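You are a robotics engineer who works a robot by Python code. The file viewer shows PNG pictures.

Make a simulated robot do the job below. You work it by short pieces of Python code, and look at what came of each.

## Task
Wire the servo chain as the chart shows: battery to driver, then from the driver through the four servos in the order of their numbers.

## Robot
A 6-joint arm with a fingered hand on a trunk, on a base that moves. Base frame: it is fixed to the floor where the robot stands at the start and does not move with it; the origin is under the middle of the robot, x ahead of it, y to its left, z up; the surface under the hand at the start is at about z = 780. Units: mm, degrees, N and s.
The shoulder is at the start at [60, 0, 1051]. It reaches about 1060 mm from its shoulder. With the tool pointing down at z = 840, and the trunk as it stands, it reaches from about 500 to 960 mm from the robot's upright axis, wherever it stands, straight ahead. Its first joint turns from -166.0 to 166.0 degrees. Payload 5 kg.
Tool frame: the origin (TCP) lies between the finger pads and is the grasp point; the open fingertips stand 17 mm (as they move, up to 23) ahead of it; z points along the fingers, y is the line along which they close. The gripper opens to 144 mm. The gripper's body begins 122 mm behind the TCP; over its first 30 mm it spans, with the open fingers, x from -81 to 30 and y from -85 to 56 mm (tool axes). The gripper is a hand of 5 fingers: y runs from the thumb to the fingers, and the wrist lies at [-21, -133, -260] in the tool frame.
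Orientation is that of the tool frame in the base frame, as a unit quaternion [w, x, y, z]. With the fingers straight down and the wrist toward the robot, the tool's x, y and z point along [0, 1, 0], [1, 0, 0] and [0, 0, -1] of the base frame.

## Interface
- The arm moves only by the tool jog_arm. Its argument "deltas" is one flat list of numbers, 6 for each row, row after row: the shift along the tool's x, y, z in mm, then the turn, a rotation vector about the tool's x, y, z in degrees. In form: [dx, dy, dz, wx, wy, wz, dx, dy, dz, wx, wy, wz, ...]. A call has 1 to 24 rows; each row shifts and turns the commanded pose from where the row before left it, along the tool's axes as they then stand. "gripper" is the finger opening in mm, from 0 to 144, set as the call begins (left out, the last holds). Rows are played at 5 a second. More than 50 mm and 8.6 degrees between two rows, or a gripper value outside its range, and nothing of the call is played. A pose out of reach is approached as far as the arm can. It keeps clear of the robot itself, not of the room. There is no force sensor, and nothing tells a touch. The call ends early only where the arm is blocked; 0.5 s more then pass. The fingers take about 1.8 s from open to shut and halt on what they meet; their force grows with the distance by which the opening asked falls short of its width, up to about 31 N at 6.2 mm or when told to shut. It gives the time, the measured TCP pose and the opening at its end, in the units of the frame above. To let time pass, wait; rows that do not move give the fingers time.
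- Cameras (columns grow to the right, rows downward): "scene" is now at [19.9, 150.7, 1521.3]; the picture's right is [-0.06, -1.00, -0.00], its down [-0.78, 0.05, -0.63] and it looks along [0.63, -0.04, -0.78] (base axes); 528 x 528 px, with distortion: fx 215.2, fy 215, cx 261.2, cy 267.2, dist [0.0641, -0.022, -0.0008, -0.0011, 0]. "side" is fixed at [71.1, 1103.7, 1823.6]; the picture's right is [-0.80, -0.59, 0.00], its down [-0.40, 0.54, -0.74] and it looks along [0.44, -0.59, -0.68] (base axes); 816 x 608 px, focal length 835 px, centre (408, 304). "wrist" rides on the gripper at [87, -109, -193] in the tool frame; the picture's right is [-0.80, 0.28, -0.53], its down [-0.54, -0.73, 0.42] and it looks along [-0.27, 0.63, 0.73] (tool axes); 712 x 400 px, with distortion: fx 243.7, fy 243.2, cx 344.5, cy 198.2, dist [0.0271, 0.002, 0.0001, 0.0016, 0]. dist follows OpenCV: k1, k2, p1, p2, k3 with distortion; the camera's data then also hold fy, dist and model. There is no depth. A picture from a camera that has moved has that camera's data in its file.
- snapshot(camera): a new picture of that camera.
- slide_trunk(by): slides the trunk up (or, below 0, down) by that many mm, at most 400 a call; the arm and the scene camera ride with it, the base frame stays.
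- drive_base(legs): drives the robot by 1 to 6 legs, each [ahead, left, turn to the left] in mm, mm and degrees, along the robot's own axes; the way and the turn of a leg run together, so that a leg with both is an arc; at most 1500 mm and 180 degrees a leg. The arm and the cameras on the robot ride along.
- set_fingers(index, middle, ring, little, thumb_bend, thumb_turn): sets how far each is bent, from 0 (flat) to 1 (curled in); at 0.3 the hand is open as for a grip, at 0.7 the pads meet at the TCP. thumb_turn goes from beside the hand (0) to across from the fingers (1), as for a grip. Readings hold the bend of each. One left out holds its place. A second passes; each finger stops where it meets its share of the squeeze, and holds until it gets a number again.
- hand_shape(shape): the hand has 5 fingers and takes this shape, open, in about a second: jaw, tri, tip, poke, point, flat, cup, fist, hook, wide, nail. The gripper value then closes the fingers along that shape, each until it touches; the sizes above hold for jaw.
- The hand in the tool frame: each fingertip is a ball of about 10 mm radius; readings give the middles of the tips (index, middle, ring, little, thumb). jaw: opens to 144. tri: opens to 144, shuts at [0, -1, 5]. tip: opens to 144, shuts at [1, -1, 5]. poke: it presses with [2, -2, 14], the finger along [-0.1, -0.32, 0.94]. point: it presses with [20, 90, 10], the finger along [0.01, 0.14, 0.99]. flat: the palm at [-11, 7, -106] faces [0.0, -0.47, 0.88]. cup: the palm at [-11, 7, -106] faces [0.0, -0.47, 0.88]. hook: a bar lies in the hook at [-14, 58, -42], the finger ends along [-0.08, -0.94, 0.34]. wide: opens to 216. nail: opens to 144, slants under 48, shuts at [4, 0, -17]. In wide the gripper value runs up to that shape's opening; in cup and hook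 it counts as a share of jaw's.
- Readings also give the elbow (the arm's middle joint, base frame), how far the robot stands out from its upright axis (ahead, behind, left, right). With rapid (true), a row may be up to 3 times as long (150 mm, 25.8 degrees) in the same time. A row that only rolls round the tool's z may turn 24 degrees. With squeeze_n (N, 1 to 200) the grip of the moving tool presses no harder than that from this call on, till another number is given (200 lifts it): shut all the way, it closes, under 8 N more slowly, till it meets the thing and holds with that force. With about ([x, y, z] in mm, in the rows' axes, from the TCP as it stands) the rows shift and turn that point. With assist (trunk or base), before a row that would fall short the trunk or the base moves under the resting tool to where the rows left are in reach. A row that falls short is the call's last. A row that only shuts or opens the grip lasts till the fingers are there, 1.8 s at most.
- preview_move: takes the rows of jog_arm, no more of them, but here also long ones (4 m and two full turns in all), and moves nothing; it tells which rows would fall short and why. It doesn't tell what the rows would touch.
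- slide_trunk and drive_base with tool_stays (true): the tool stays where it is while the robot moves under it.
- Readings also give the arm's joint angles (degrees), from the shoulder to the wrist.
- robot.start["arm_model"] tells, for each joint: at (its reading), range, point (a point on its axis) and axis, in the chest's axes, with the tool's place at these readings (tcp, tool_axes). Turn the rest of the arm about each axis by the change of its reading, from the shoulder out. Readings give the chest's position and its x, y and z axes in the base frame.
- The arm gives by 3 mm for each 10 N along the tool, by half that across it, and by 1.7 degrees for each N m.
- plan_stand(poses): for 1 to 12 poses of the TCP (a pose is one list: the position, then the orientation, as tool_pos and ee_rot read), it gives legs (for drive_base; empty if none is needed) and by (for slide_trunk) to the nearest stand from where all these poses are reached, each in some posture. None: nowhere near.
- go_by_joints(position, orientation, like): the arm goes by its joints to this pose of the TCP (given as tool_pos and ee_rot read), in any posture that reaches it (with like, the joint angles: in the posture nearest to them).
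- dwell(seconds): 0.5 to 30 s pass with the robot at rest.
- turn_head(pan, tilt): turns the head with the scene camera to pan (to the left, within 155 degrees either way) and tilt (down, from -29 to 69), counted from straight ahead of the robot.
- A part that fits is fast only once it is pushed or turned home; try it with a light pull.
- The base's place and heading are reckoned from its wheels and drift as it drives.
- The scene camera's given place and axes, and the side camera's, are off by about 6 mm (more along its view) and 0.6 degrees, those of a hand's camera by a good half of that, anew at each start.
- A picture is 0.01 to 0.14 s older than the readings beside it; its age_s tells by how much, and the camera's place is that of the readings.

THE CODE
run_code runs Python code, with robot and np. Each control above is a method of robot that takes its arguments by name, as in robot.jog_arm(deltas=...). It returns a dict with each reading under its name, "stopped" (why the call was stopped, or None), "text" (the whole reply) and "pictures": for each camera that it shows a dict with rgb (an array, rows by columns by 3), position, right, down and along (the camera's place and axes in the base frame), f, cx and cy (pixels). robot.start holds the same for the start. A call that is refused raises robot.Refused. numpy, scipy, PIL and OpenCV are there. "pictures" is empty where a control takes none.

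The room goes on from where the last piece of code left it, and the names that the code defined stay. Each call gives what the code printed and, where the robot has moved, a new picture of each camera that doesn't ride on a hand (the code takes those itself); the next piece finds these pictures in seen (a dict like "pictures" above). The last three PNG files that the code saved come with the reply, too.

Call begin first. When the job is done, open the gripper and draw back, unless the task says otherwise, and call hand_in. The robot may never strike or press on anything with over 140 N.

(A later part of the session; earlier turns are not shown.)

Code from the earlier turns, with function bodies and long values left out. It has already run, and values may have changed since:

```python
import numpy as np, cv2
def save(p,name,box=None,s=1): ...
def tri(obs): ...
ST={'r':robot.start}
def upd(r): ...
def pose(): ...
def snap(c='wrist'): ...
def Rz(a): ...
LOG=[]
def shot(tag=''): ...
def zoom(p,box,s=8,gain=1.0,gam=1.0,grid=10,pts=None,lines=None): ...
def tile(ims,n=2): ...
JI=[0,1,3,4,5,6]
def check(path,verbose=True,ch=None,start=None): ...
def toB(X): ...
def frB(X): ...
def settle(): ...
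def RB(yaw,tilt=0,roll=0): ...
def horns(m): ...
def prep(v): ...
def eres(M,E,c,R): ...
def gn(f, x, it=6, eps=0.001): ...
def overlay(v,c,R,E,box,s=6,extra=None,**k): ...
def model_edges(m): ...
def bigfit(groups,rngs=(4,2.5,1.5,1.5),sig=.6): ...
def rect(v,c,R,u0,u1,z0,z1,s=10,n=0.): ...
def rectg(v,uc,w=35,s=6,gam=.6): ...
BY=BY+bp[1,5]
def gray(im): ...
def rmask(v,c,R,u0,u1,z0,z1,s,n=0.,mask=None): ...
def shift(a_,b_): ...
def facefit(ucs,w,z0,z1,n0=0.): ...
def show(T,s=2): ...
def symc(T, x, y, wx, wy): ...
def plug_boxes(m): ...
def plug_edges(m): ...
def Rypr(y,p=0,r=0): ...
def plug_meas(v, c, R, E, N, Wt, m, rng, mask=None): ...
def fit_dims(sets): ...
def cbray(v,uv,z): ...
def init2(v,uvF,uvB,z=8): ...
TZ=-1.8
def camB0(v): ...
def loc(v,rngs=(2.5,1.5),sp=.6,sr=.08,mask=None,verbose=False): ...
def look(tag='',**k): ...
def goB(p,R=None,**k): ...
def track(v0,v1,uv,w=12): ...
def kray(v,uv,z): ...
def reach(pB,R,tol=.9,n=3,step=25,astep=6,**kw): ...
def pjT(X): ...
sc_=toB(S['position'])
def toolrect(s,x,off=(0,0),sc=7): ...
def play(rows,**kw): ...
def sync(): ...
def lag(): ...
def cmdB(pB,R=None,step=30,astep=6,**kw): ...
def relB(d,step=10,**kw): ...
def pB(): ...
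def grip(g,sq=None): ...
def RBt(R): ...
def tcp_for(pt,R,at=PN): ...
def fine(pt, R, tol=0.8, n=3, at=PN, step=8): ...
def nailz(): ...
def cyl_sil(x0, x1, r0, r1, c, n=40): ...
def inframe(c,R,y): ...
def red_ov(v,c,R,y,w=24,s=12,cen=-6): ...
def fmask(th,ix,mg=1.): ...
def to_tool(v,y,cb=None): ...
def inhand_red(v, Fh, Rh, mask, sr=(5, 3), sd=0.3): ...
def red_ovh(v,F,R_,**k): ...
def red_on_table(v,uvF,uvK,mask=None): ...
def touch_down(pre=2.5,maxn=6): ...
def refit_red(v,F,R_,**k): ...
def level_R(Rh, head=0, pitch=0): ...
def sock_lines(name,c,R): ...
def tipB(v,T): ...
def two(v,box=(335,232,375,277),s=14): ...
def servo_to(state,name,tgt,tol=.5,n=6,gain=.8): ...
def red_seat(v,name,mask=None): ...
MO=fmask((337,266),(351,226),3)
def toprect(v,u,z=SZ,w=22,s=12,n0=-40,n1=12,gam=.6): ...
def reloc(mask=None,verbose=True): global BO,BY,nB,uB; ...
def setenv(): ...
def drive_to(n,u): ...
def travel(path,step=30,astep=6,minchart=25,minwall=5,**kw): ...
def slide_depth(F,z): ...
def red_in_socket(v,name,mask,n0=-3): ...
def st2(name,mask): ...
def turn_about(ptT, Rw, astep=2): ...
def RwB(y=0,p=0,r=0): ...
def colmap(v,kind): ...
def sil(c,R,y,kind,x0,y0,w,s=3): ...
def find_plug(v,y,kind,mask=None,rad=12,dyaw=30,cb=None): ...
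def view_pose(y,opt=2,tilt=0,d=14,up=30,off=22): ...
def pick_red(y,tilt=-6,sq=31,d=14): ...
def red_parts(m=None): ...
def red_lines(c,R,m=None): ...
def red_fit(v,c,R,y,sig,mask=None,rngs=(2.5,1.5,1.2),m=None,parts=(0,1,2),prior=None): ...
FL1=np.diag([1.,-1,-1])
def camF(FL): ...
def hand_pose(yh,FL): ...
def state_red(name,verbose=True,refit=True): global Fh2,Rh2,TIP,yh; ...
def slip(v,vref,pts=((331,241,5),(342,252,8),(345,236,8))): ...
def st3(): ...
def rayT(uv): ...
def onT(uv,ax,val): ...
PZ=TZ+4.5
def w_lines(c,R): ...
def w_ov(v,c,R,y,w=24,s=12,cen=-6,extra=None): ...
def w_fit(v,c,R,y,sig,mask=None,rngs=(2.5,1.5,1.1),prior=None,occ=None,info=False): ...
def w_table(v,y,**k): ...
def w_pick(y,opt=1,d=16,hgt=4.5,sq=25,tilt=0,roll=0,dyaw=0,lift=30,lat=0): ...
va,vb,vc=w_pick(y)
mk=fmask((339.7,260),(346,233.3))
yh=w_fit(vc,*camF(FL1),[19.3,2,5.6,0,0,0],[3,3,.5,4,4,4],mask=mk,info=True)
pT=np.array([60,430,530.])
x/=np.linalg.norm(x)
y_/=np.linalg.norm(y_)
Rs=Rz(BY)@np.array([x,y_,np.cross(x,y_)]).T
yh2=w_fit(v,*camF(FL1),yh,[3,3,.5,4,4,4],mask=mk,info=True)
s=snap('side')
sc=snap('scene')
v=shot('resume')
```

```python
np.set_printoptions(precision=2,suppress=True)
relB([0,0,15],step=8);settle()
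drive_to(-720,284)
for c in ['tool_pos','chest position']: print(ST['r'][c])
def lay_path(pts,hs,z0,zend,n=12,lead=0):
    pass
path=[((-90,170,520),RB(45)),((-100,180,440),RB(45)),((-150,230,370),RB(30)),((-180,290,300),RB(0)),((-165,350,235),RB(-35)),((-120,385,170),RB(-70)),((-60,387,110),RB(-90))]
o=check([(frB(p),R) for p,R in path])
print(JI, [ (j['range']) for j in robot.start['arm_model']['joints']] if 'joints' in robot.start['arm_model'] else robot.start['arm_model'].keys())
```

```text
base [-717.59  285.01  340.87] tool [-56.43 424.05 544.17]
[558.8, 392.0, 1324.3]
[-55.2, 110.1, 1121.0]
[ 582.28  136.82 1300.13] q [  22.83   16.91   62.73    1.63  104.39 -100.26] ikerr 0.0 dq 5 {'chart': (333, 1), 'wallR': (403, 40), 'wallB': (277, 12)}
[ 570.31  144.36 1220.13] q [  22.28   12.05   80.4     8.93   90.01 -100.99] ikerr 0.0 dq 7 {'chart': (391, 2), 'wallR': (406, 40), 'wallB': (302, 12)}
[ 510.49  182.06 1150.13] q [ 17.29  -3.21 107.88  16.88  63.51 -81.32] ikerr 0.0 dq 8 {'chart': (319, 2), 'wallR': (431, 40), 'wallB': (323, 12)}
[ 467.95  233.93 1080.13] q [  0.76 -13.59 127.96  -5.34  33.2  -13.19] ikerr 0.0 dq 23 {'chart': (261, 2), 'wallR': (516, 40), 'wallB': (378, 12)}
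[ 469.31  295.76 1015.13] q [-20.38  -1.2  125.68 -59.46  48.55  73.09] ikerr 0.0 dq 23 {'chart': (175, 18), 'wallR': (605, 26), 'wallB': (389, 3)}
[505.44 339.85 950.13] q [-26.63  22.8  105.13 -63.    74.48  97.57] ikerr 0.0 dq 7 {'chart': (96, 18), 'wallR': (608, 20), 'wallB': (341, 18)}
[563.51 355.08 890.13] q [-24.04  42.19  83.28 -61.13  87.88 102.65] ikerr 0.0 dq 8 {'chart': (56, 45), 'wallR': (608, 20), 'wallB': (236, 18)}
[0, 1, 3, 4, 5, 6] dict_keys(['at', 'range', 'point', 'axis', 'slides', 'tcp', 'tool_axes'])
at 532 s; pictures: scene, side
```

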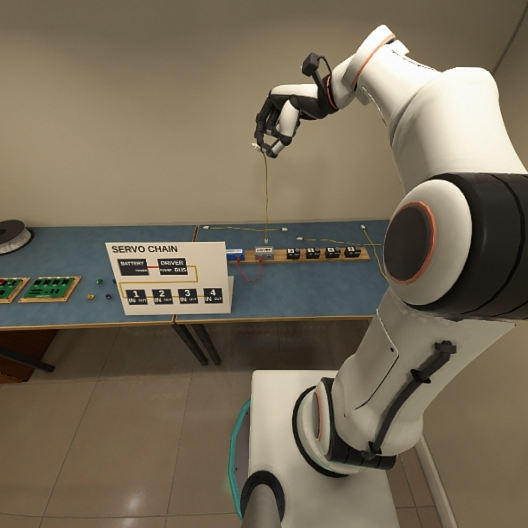

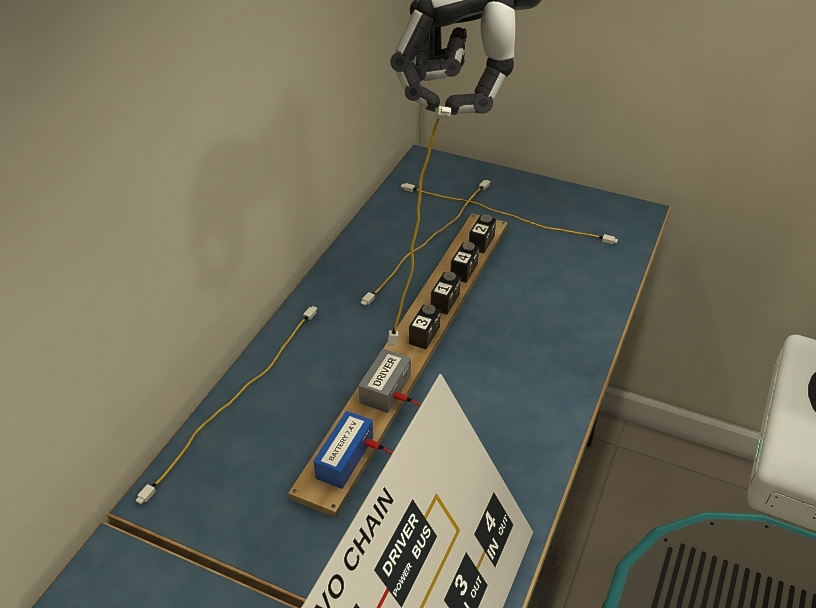

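```python
travel([((-115,195,520),RB(45))],step=12,astep=3)
upd(robot.dwell(seconds=4))
s=snap('side');sc=snap('scene');v=shot('hang')
save(s,'a.png',s=1.5);save(tile([zoom(sc,(240,100,400,320),4,grid=20),zoom(v,(280,200,440,400),4,grid=20)]),'b.png')
yh=w_fit(v,*camF(FL1),yh,[2,2,1,4,6,6],mask=mk,rngs=(2,1.3),info=True);print(yh)
```

```text
at [-114.56  197.7   517.97] lag [ 0.44  2.7  -2.03] q [ 21.   10.2  71.6   2.9 100.7 -98.2]
  n 50 med 0.37 sd [0.29, 0.48, 0.81, 1.38, 2.01, 2.3]
[20.73  1.71  5.58 -6.49  4.87 -5.01]
at 544 s; pictures: scene, side, a.png, b.png
```

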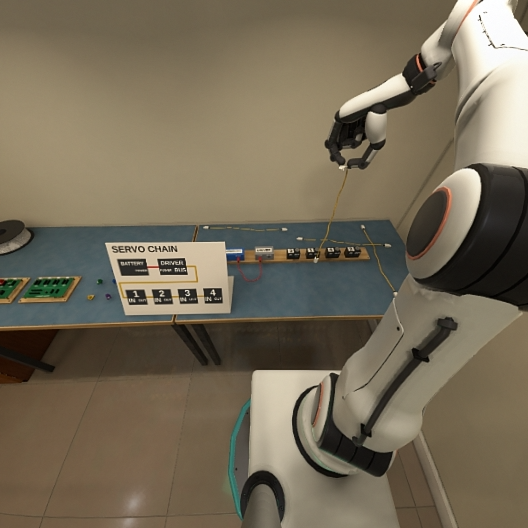

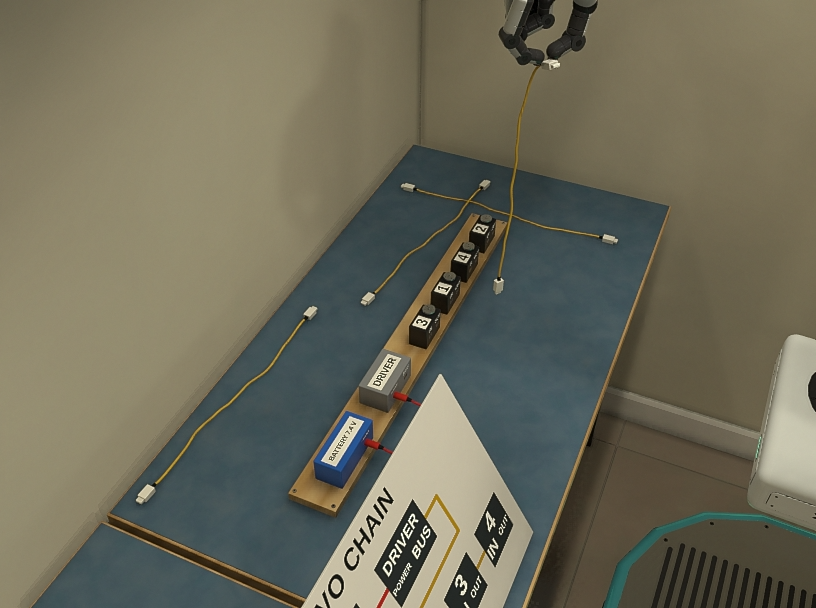

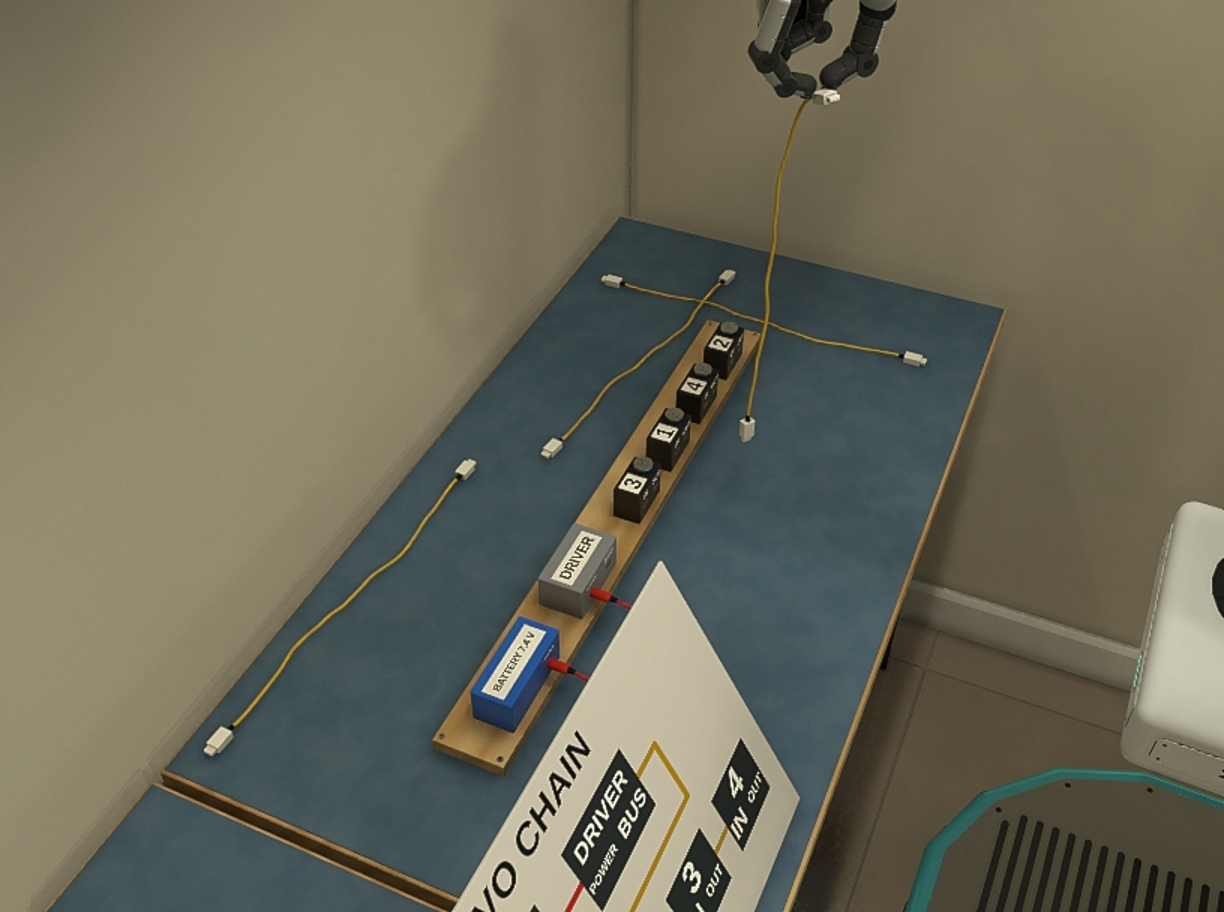

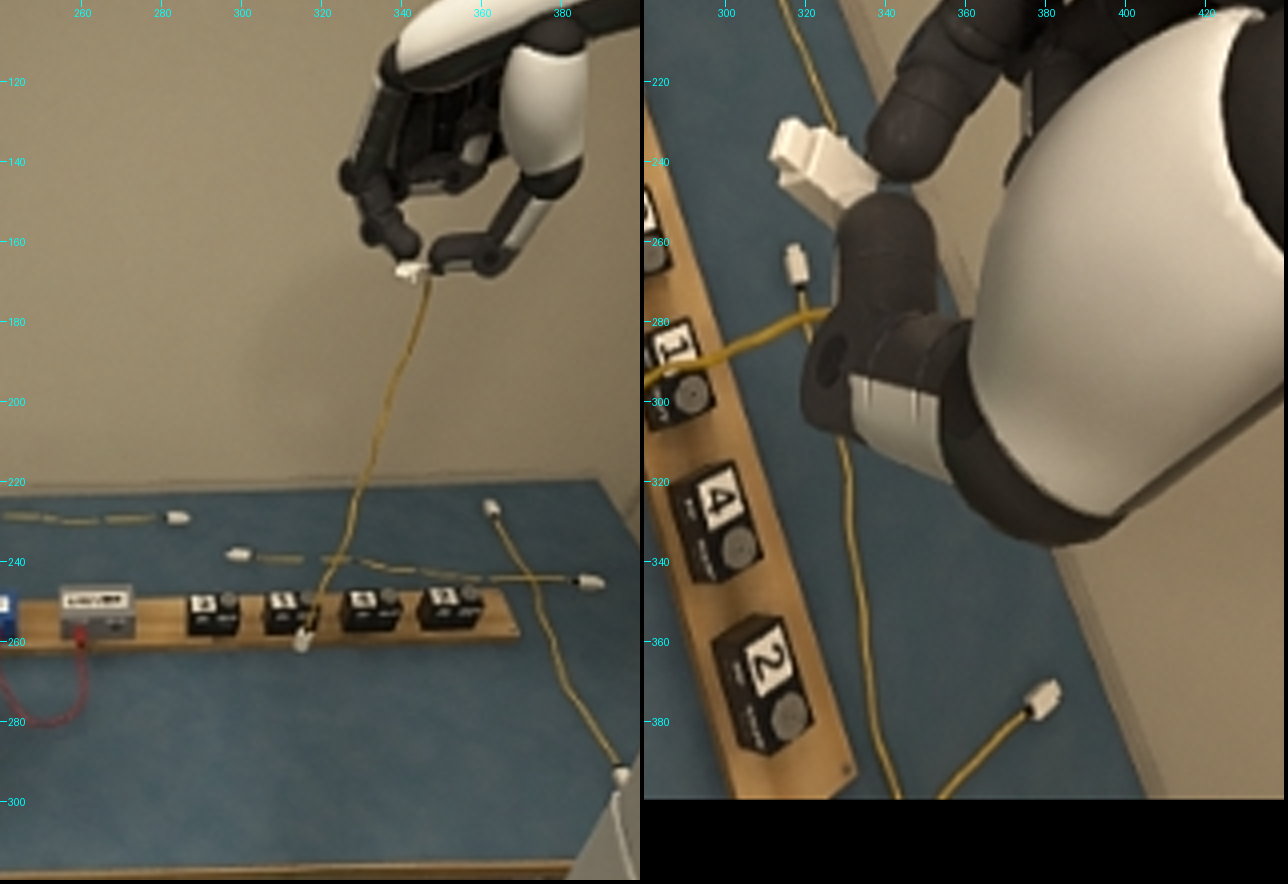

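```python
X,r=tri([(s,(498,294)),(sc,(315,262.5))]);print(toB(X),r)
h0=toB(X)[2]-TZ;z0=pB()[2]-h0;print('touch at',z0)
travel([((-100,180,z0+25),RB(45))],step=10)
travel([((-115,195,z0),RB(45)),((-140,220,z0-25),RB(45)),((-165,255,z0-70),RB(30))],step=7,astep=3)
s=snap('side');save(zoom(s,(400,200,680,480),3,grid=20),'a.png')
```

```text
[-84.06 191.61  99.94] [9.15 9.15]
touch at 416.2335497289467
at [-100.02  180.86  438.17] lag [-0.02  0.86 -3.06] q [  22.2   11.6   81.1    9.3   89.5 -100.9]
at [-164.76  255.75  344.77] lag [ 0.24  0.75 -1.46] q [ 14.3  -6.4 114.7  19.5  57.8 -79.2]
at 553 s; pictures: scene, side, a.png
```

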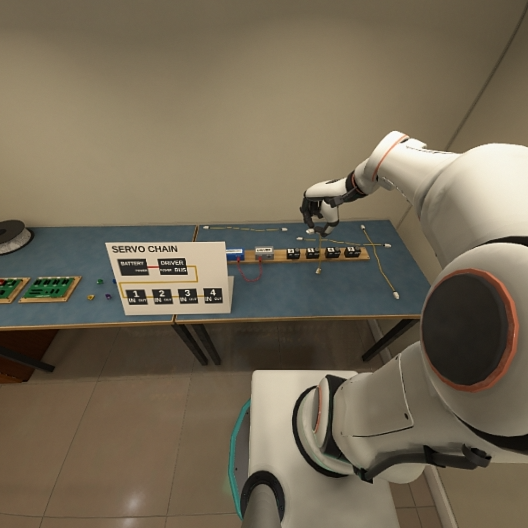

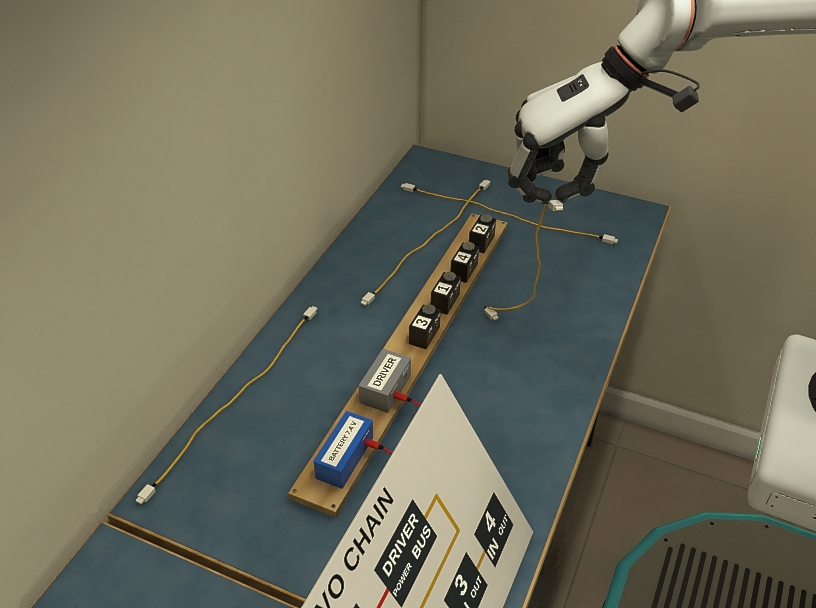

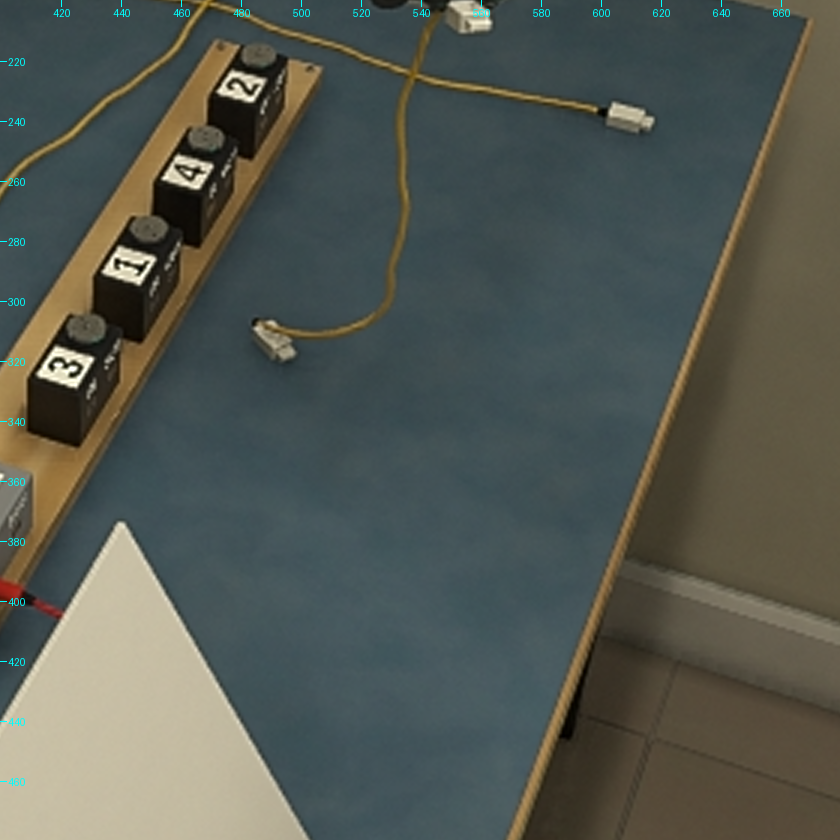

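```python
travel([((-130,215,400),RB(45)),((-90,170,450),RB(45)),((-80,160,470),RB(45))],step=8,astep=3)
upd(robot.dwell(seconds=2))
s=snap('side');a=zoom(s,(420,220,600,380),4,grid=20)
travel([((-95,175,452),RB(45)),((-120,200,440),RB(45)),((-150,230,422),RB(45))],step=5,astep=3)
s=snap('side');save(tile([a,zoom(s,(420,220,600,380),4,grid=20)]),'a.png')
```

```text
at [-79.57 159.82 468.77] lag [ 0.43 -0.18 -1.23] q [  23.2   16.9   70.1    5.9   96.3 -100.9]
at [-150.83  231.26  420.27] lag [-0.83  1.26 -1.73] q [ 18.8   0.6  96.8  12.4  82.1 -97.9]
at 567 s; pictures: scene, side, a.png
```

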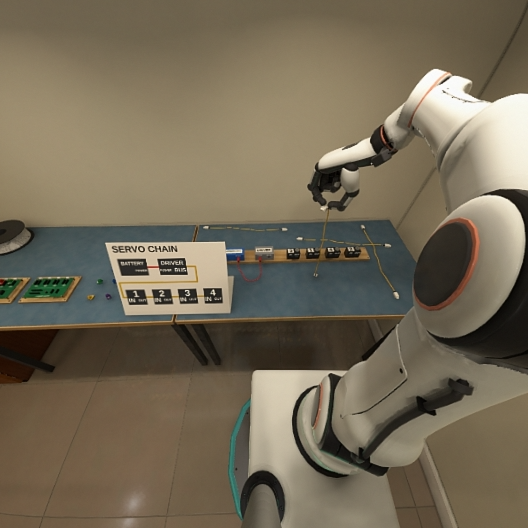

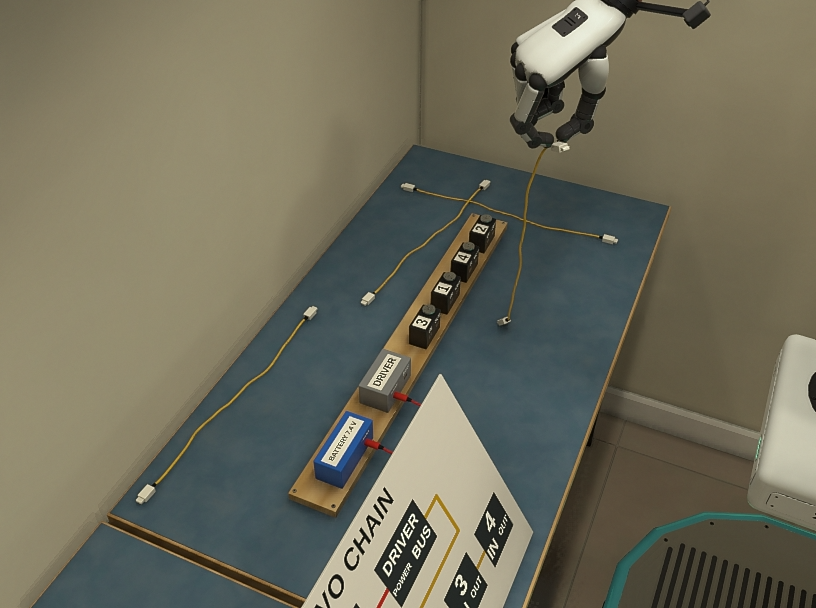

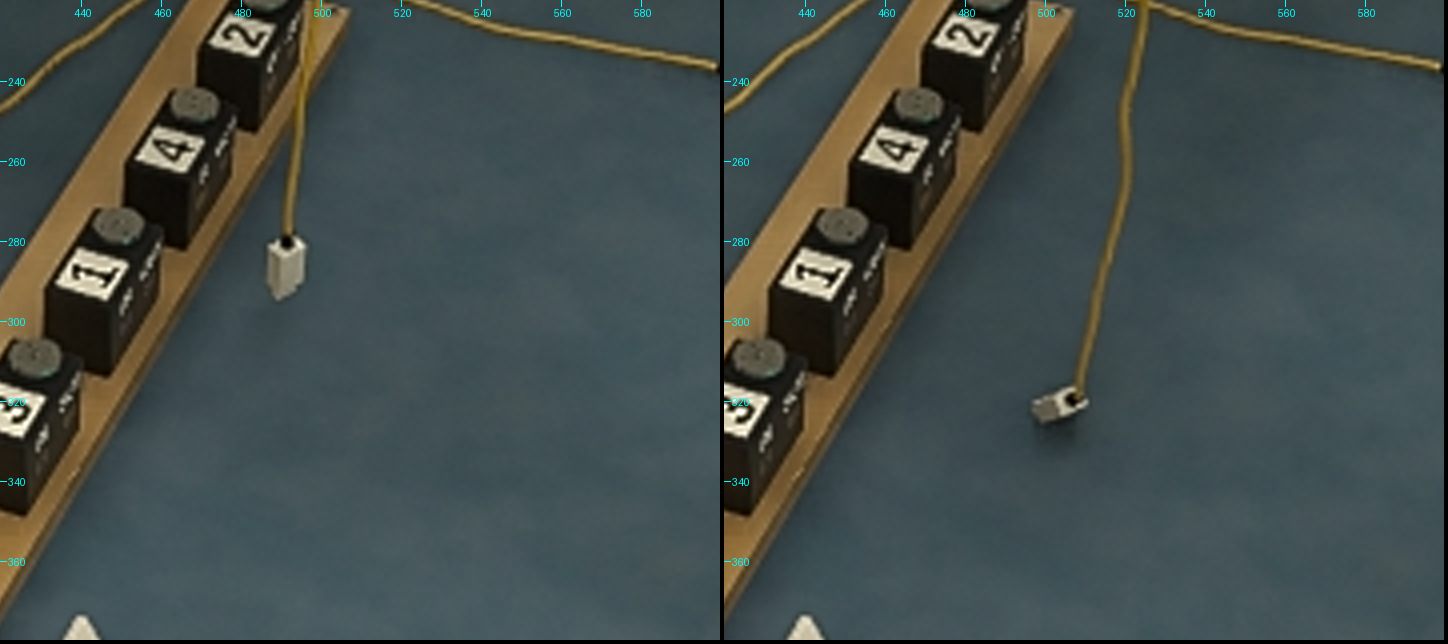

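```python
travel([((-180,260,385),RB(40)),((-195,300,330),RB(20))],step=8,astep=3)
upd(robot.slide_trunk(by=-125,tool_stays=True));settle();sync();print(pB(),toB(ST['r']['chest position']))
travel([((-185,345,265),RB(-20)),((-150,375,200),RB(-55))],step=10,astep=4)
upd(robot.slide_trunk(by=-125,tool_stays=True));settle();sync();print(pB(),toB(ST['r']['chest position']))
travel([((-110,387,150),RB(-80)),((-75,387,110),RB(-90))],step=10,astep=4)
v=reloc(mask=mk)
s=snap('side');save(v,'a.png',s=2);save(zoom(s,(380,220,660,480),3,grid=20),'b.png')
```

```text
at [-194.96  302.49  328.47] lag [ 0.04  2.49 -1.53] q [  6.  -14.7 125.   15.1  45.2 -55.9]
[-194.28  302.33  328.57] [-715.93  283.71  215.57]
at [-150.63  375.39  199.17] lag [-0.63  0.39 -0.83] q [-26.5   2.4 108.1 -62.6  79.5  72.4]
[-150.38  375.12  199.17] [-717.56  284.69   92.57]
at [-73.94 384.85 108.27] lag [ 1.06 -2.15 -1.73] q [-24.7  27.6  70.4 -75.1 120.3  72.4]
loc 768 med 0.30 [-1.11, 0.55, -0.62, -0.02, 0.13, 0.09] tcp [-75.5, 385.75, 107.9]
board [708.52  -9.34 780.13] 12.7 base at [-718.31  284.25   92.57]
at 587 s; pictures: scene, side, a.png, b.png
```

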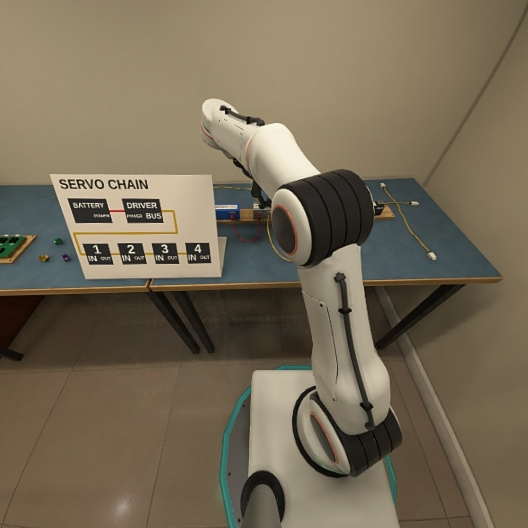

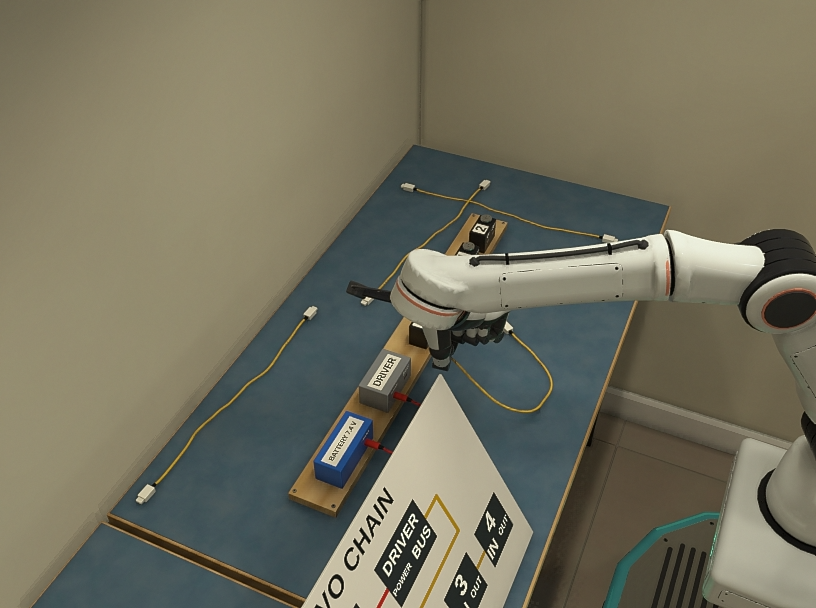

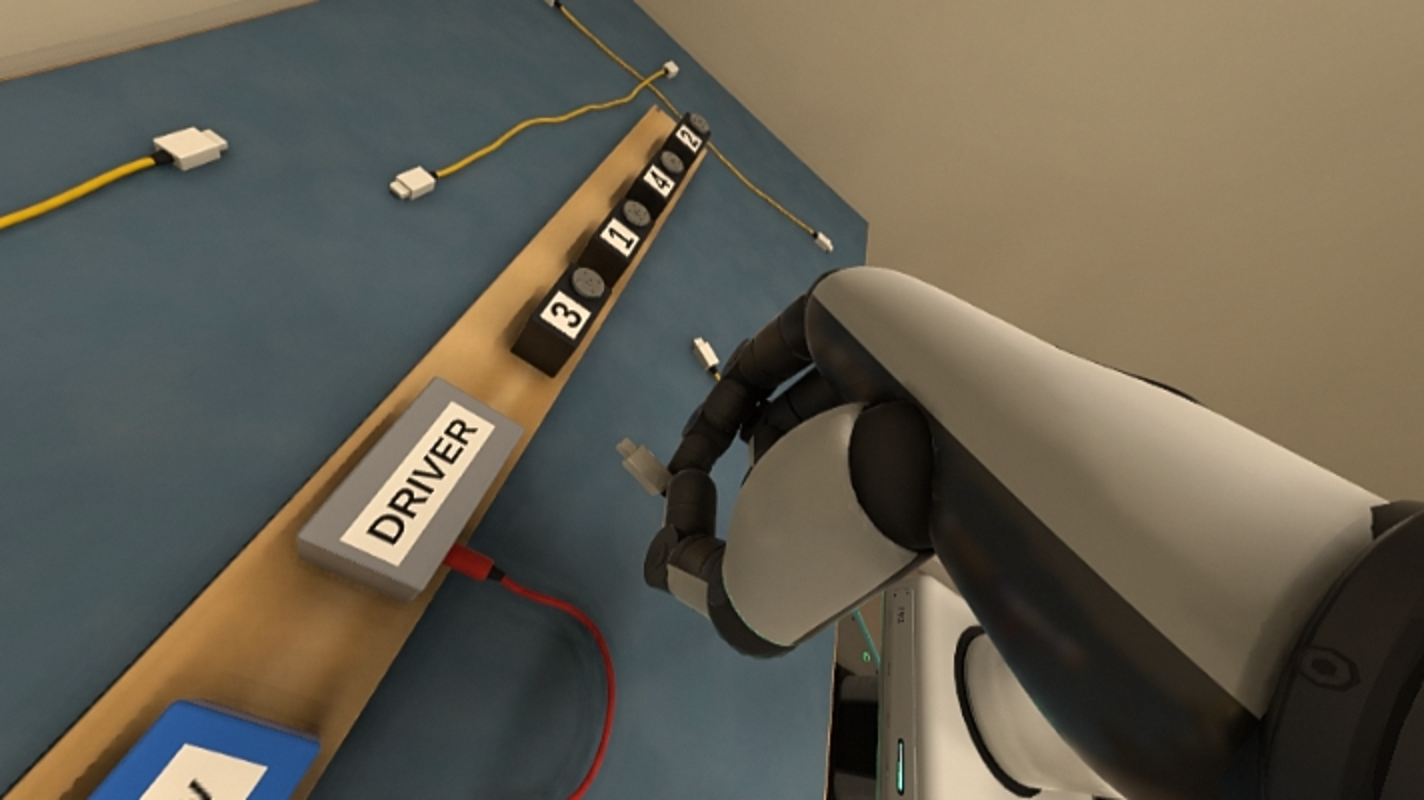

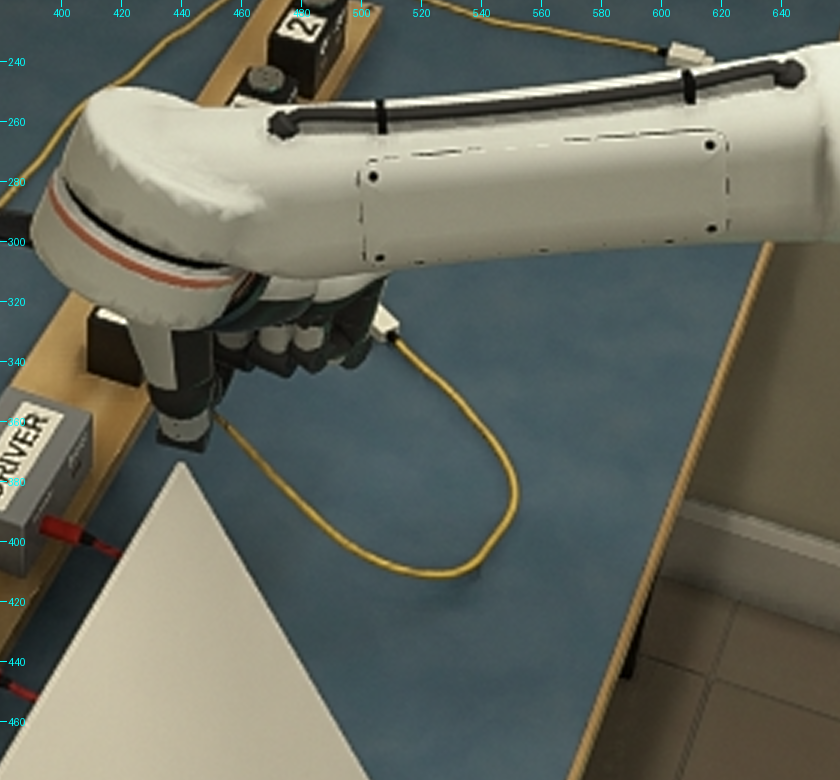

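```python
print(ST['r']['finger_gap'],ST['r']['fingertips'])
vh=[x for x in LOG if x['tag']=='hang'][-1];vr=[x for x in LOG if x['tag']=='resume'][-1]
save(tile([zoom(x,(295,205,375,285),7,gam=.6) for x in (vr,vh,v)],3),'a.png')
```

```text
0.3 [[5.0, 10.3, -11.9], [-12.0, -3.3, -84.0], [-36.4, -6.1, -94.0], [-53.6, -7.4, -100.7], [4.8, -5.2, -24.0]]
at 587 s; pictures: a.png
```

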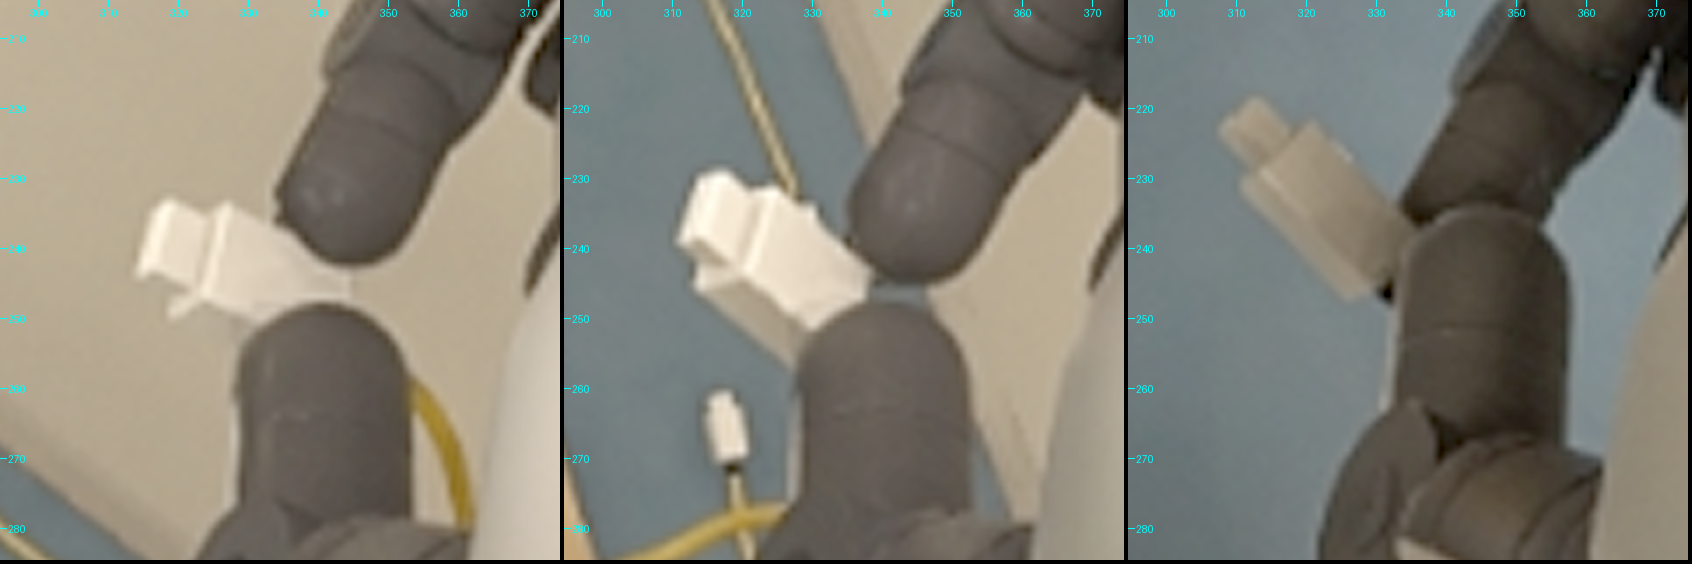

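```python
travel([((-95,350,60),RB(-85)),((-95,345,5),RB(-85))],step=8,astep=3)
v0=shot('setdown');print(nailz())
relB([0,0,-5],step=2);settle();print(nailz(),lag())
v1=shot('setdown2')
grip(26);relB([0,0,25],step=5);settle()
v2=look('after',mask=MO,verbose=True)
save(tile([zoom(x,(285,195,385,295),5,gam=.6) for x in (v0,v1,v2)],3),'a.png');save(v2,'b.png',s=2)
```

```text
at [-96.72 344.73   2.57] lag [-1.72 -0.27 -2.43] q [-21.8  23.4  91.7 -64.7  94.5  88.7]
[-93.07 345.55   8.56]
[-92.24 346.49   6.26] [-0.9   0.67  0.27]
loc 757 med 0.29 [1.88, 0.23, 0.09, -0.03, -0.01, -0.03] tcp [-94.57, 345.22, 22.18]
at 597 s; pictures: scene, side, a.png, b.png
```

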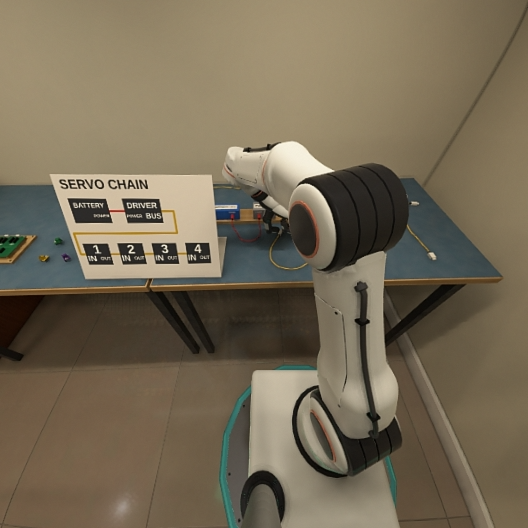

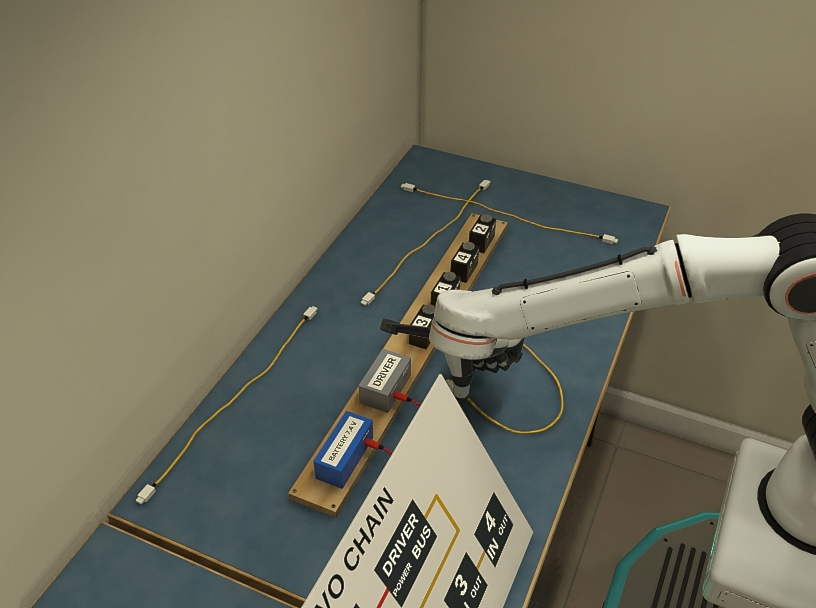

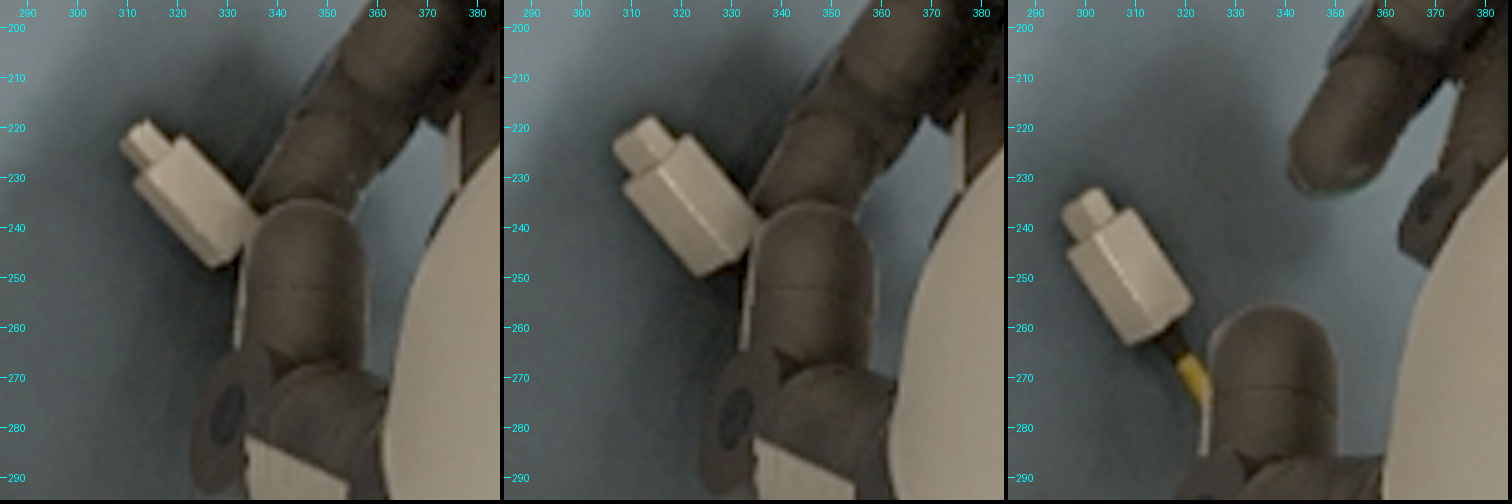

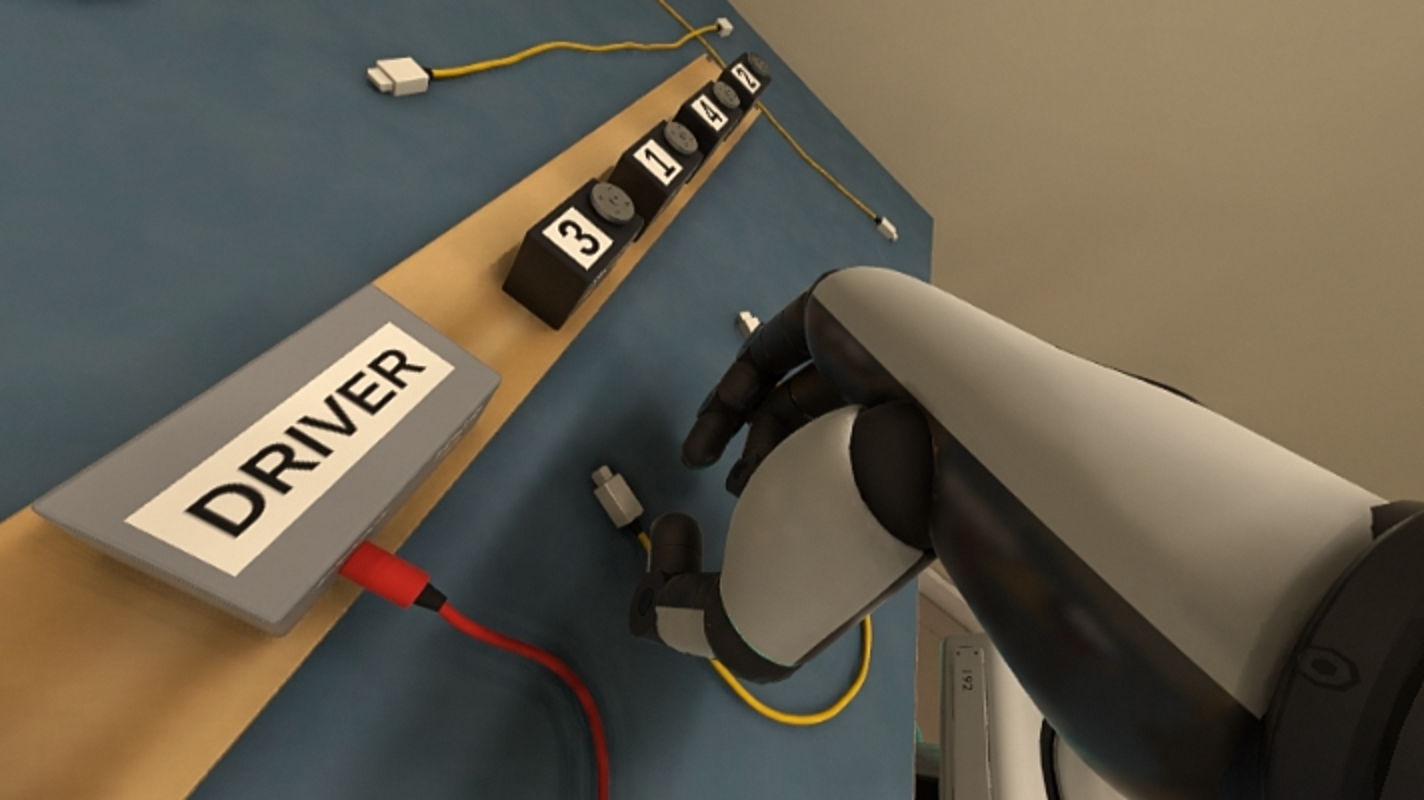

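```python
a=kray(v2,(303,240),PZ);b=kray(v2,(316,259),PZ);hd=np.degrees(np.arctan2(*(a-b)[1::-1]));print(a,b,hd)
y=w_table(v2,[a[0],a[1],PZ,hd,0,0]);print(y)
im0=w_ov(v2,*camB0(v2),y)
p,R=view_pose(y,opt=1,d=15,up=28,off=10)
travel([(p,R)],step=10,astep=4)
v=shot('pre');y=w_table(v,y,rad=4,dyaw=15);print(y)
save(tile([im0,w_ov(v,*camB0(v),y)]),'a.png')
```

```text
[-65.74 346.41   2.7 ] [-86.47 355.1    2.7 ] -22.75052882081011
[-66.23 346.43   2.7  -23.89  -0.42   0.  ]
[[-21.0, 34.0, 73.0, -69.0, 123.0, 92.0]]
Traceback (most recent call last):
  File "code96", line 5, in <module>
    travel([(p,R)],step=10,astep=4)
    ~~~~~~^^^^^^^^^^^^^^^^^^^^^^^^^
  File "code62", line 5, in travel
    if bad: print([np.round(x[0][JI]).tolist() for x in o]);raise RuntimeError('path: '+str(bad))
                                                            ^^^^^^^^^^^^^^^^^^^^^^^^^^^^^^^^^^^^^
RuntimeError: path: [(0, np.float64(0.0), 6, {'chart': (24, 40), 'wallR': (608, 20), 'wallB': (230, 18)})]
at 597 s; pictures: none, as the robot has not moved
```

```python
Rg=RB(y[3]-90,0,5);G=y[:3]-Rz(y[3])@[15,0,0]
P=[(frB(tcp_for([G[0],G[1],6],Rg)),Rg),(frB(tcp_for([-50,387,60],RB(-90,0,5))),RB(-90,0,5)),(frB(tcp_for([-15,387,38],RB(-90,0,5))),RB(-90,0,5))]
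o=check(P)
```

```text
[549.43 317.71 780.11] q [-18.36  33.14  75.79 -61.1  113.61  96.66] ikerr 0.0 dq 4 {'chart': (30, 40), 'wallR': (608, 20), 'wallB': (228, 18)}
[571.08 356.42 834.11] q [-21.79  30.42  72.34 -64.66 108.66  78.87] ikerr 0.0 dq 6 {'chart': (44, 40), 'wallR': (608, 20), 'wallB': (226, 18)}
[605.22 364.11 812.11] q [-20.73  37.24  64.78 -64.97 108.85  77.52] ikerr 0.0 dq 4 {'chart': (45, 39), 'wallR': (608, 20), 'wallB': (195, 18)}
at 597 s; pictures: none, as the robot has not moved
```

```python
travel([(tcp_for([G[0]-6,G[1]+3,26],Rg),Rg)],step=10,astep=4,minchart=20)
v=shot('pre');y=w_table(v,y,rad=4,dyaw=15);print(y)
im1=w_ov(v,*camB0(v),y)
va,vb,vc=w_pick(y,opt=1,d=15,hgt=5.5,sq=25,roll=5,lift=34)
save(tile([im1]+[zoom(x,(305,215,365,275),9.6,gam=.6) for x in (va,vb,vc)]),'a.png')
```

```text
at [-89.05 358.78  17.47] lag [ 0.28  1.76 -2.51] q [-19.   31.9  75.2 -62.8 117.   94.9]
[-76.05 350.95   2.7  -37.93  -0.04  -0.05]
fine [-0.   -0.03 -0.82]
nail [-87.88 360.14   4.38] [-88.1  359.27   3.84]
0.3 [[5.1, 4.9, -16.1], [-11.8, -5.2, -83.6], [-35.5, -6.6, -92.1], [-52.2, -7.6, -99.4], [1.2, -12.4, -18.7]] [-87.79 360.12   4.38]
0.3 [-88.58 358.86  38.48]
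at 611 s; pictures: scene, side, a.png
```

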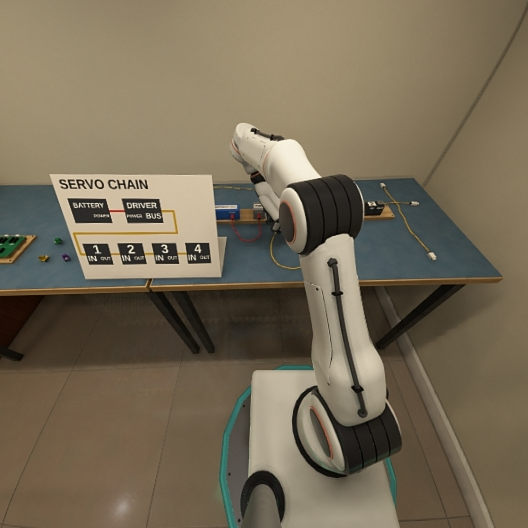

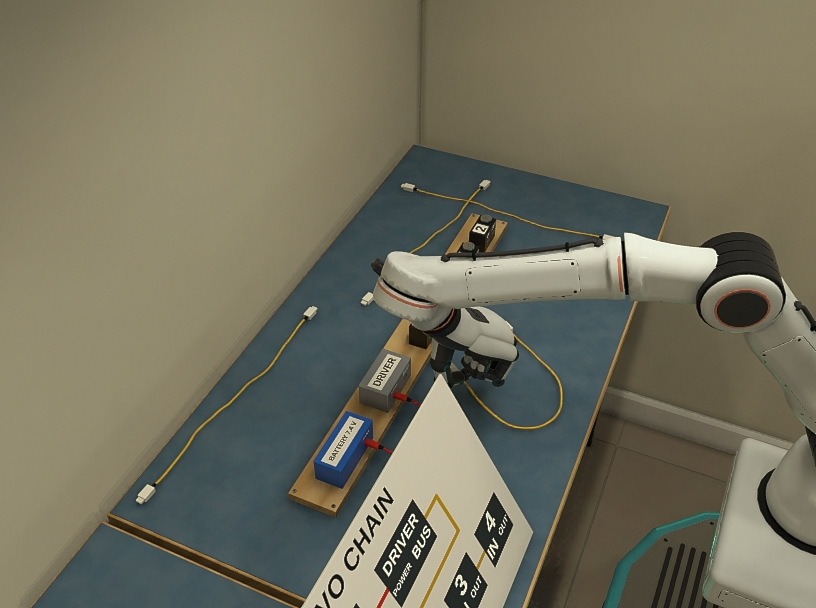

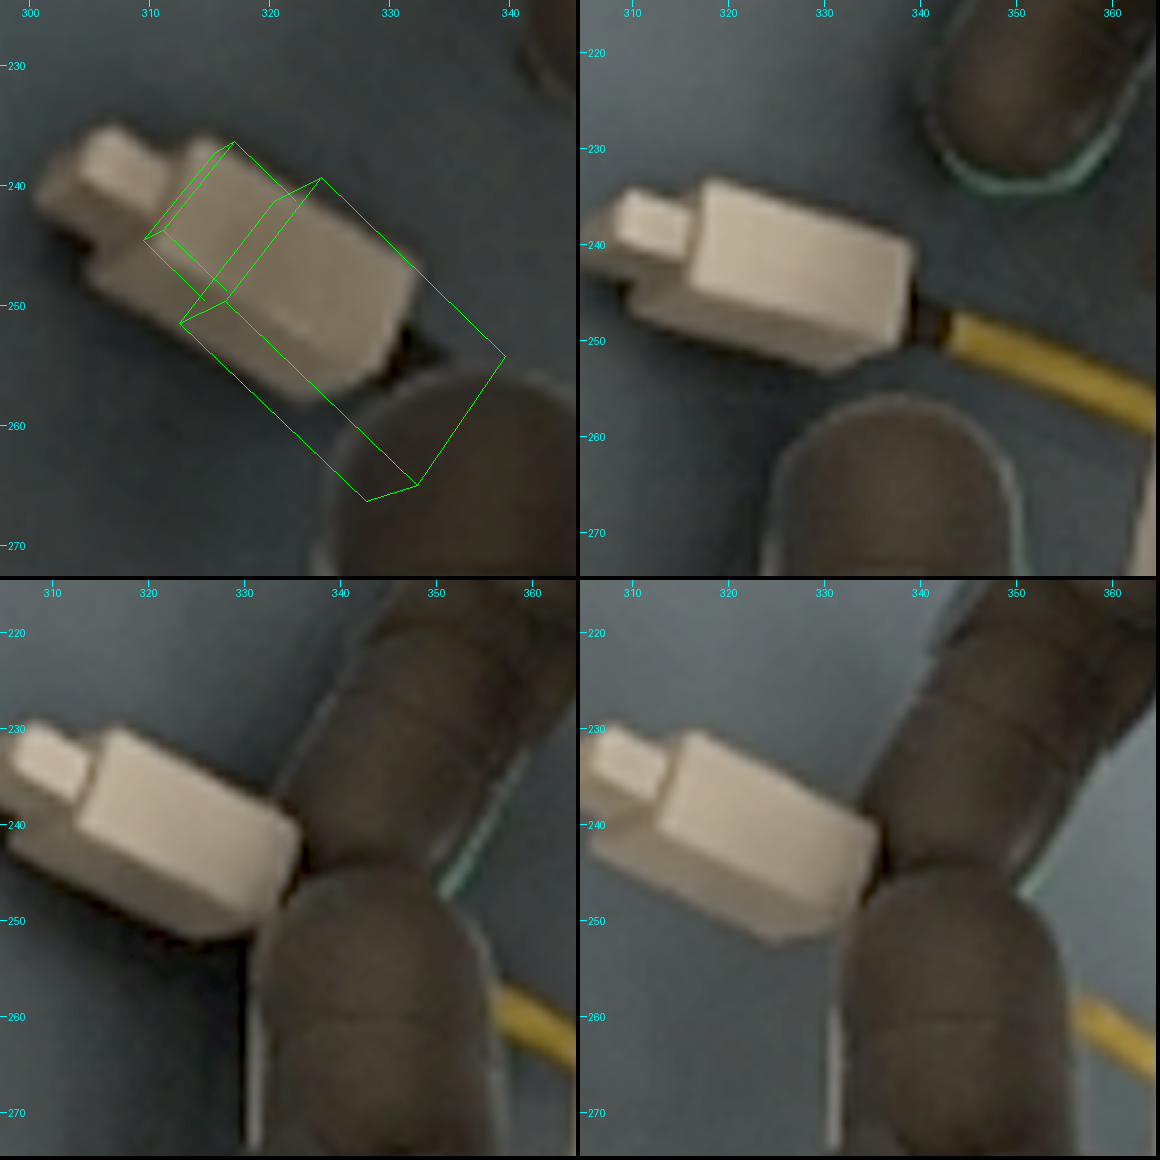

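```python
v=look('chk',mask=mk)
s=snap('side')
vrl=[x for x in LOG if x['tag']=='reloc'][-1]
save(tile([zoom(vrl,(335,160,375,200),14,gam=.6),zoom(v2,(355,140,395,180),14,gam=.6),zoom(s,(485,305,535,355),11,gam=.8),zoom(v,(300,215,360,275),9,gam=.6)]),'a.png');save(v,'b.png',s=2)
for r_ in (0,90):
    yy=w_fit(v2,*camB0(v2),[-66.2,346.4,PZ if r_==0 else TZ+6.95,-24,0,r_],[3,3,.05,5,.5,.5],mask=MO,rngs=(3,2,1.3,1.1),info=True);print(yy)
```

```text
n 68 med 0.22 sd [0.07, 0.08, 0.05, 0.44, 0.47, 0.5]
[-66.24 346.42   2.7  -23.94  -0.41  -0.  ]
  n 83 med 0.11 sd [0.06, 0.06, 0.05, 0.41, 0.45, 0.37]
[-65.18 348.53   5.15 -23.41  -0.19  91.02]
at 611 s; pictures: scene, side, a.png, b.png
```

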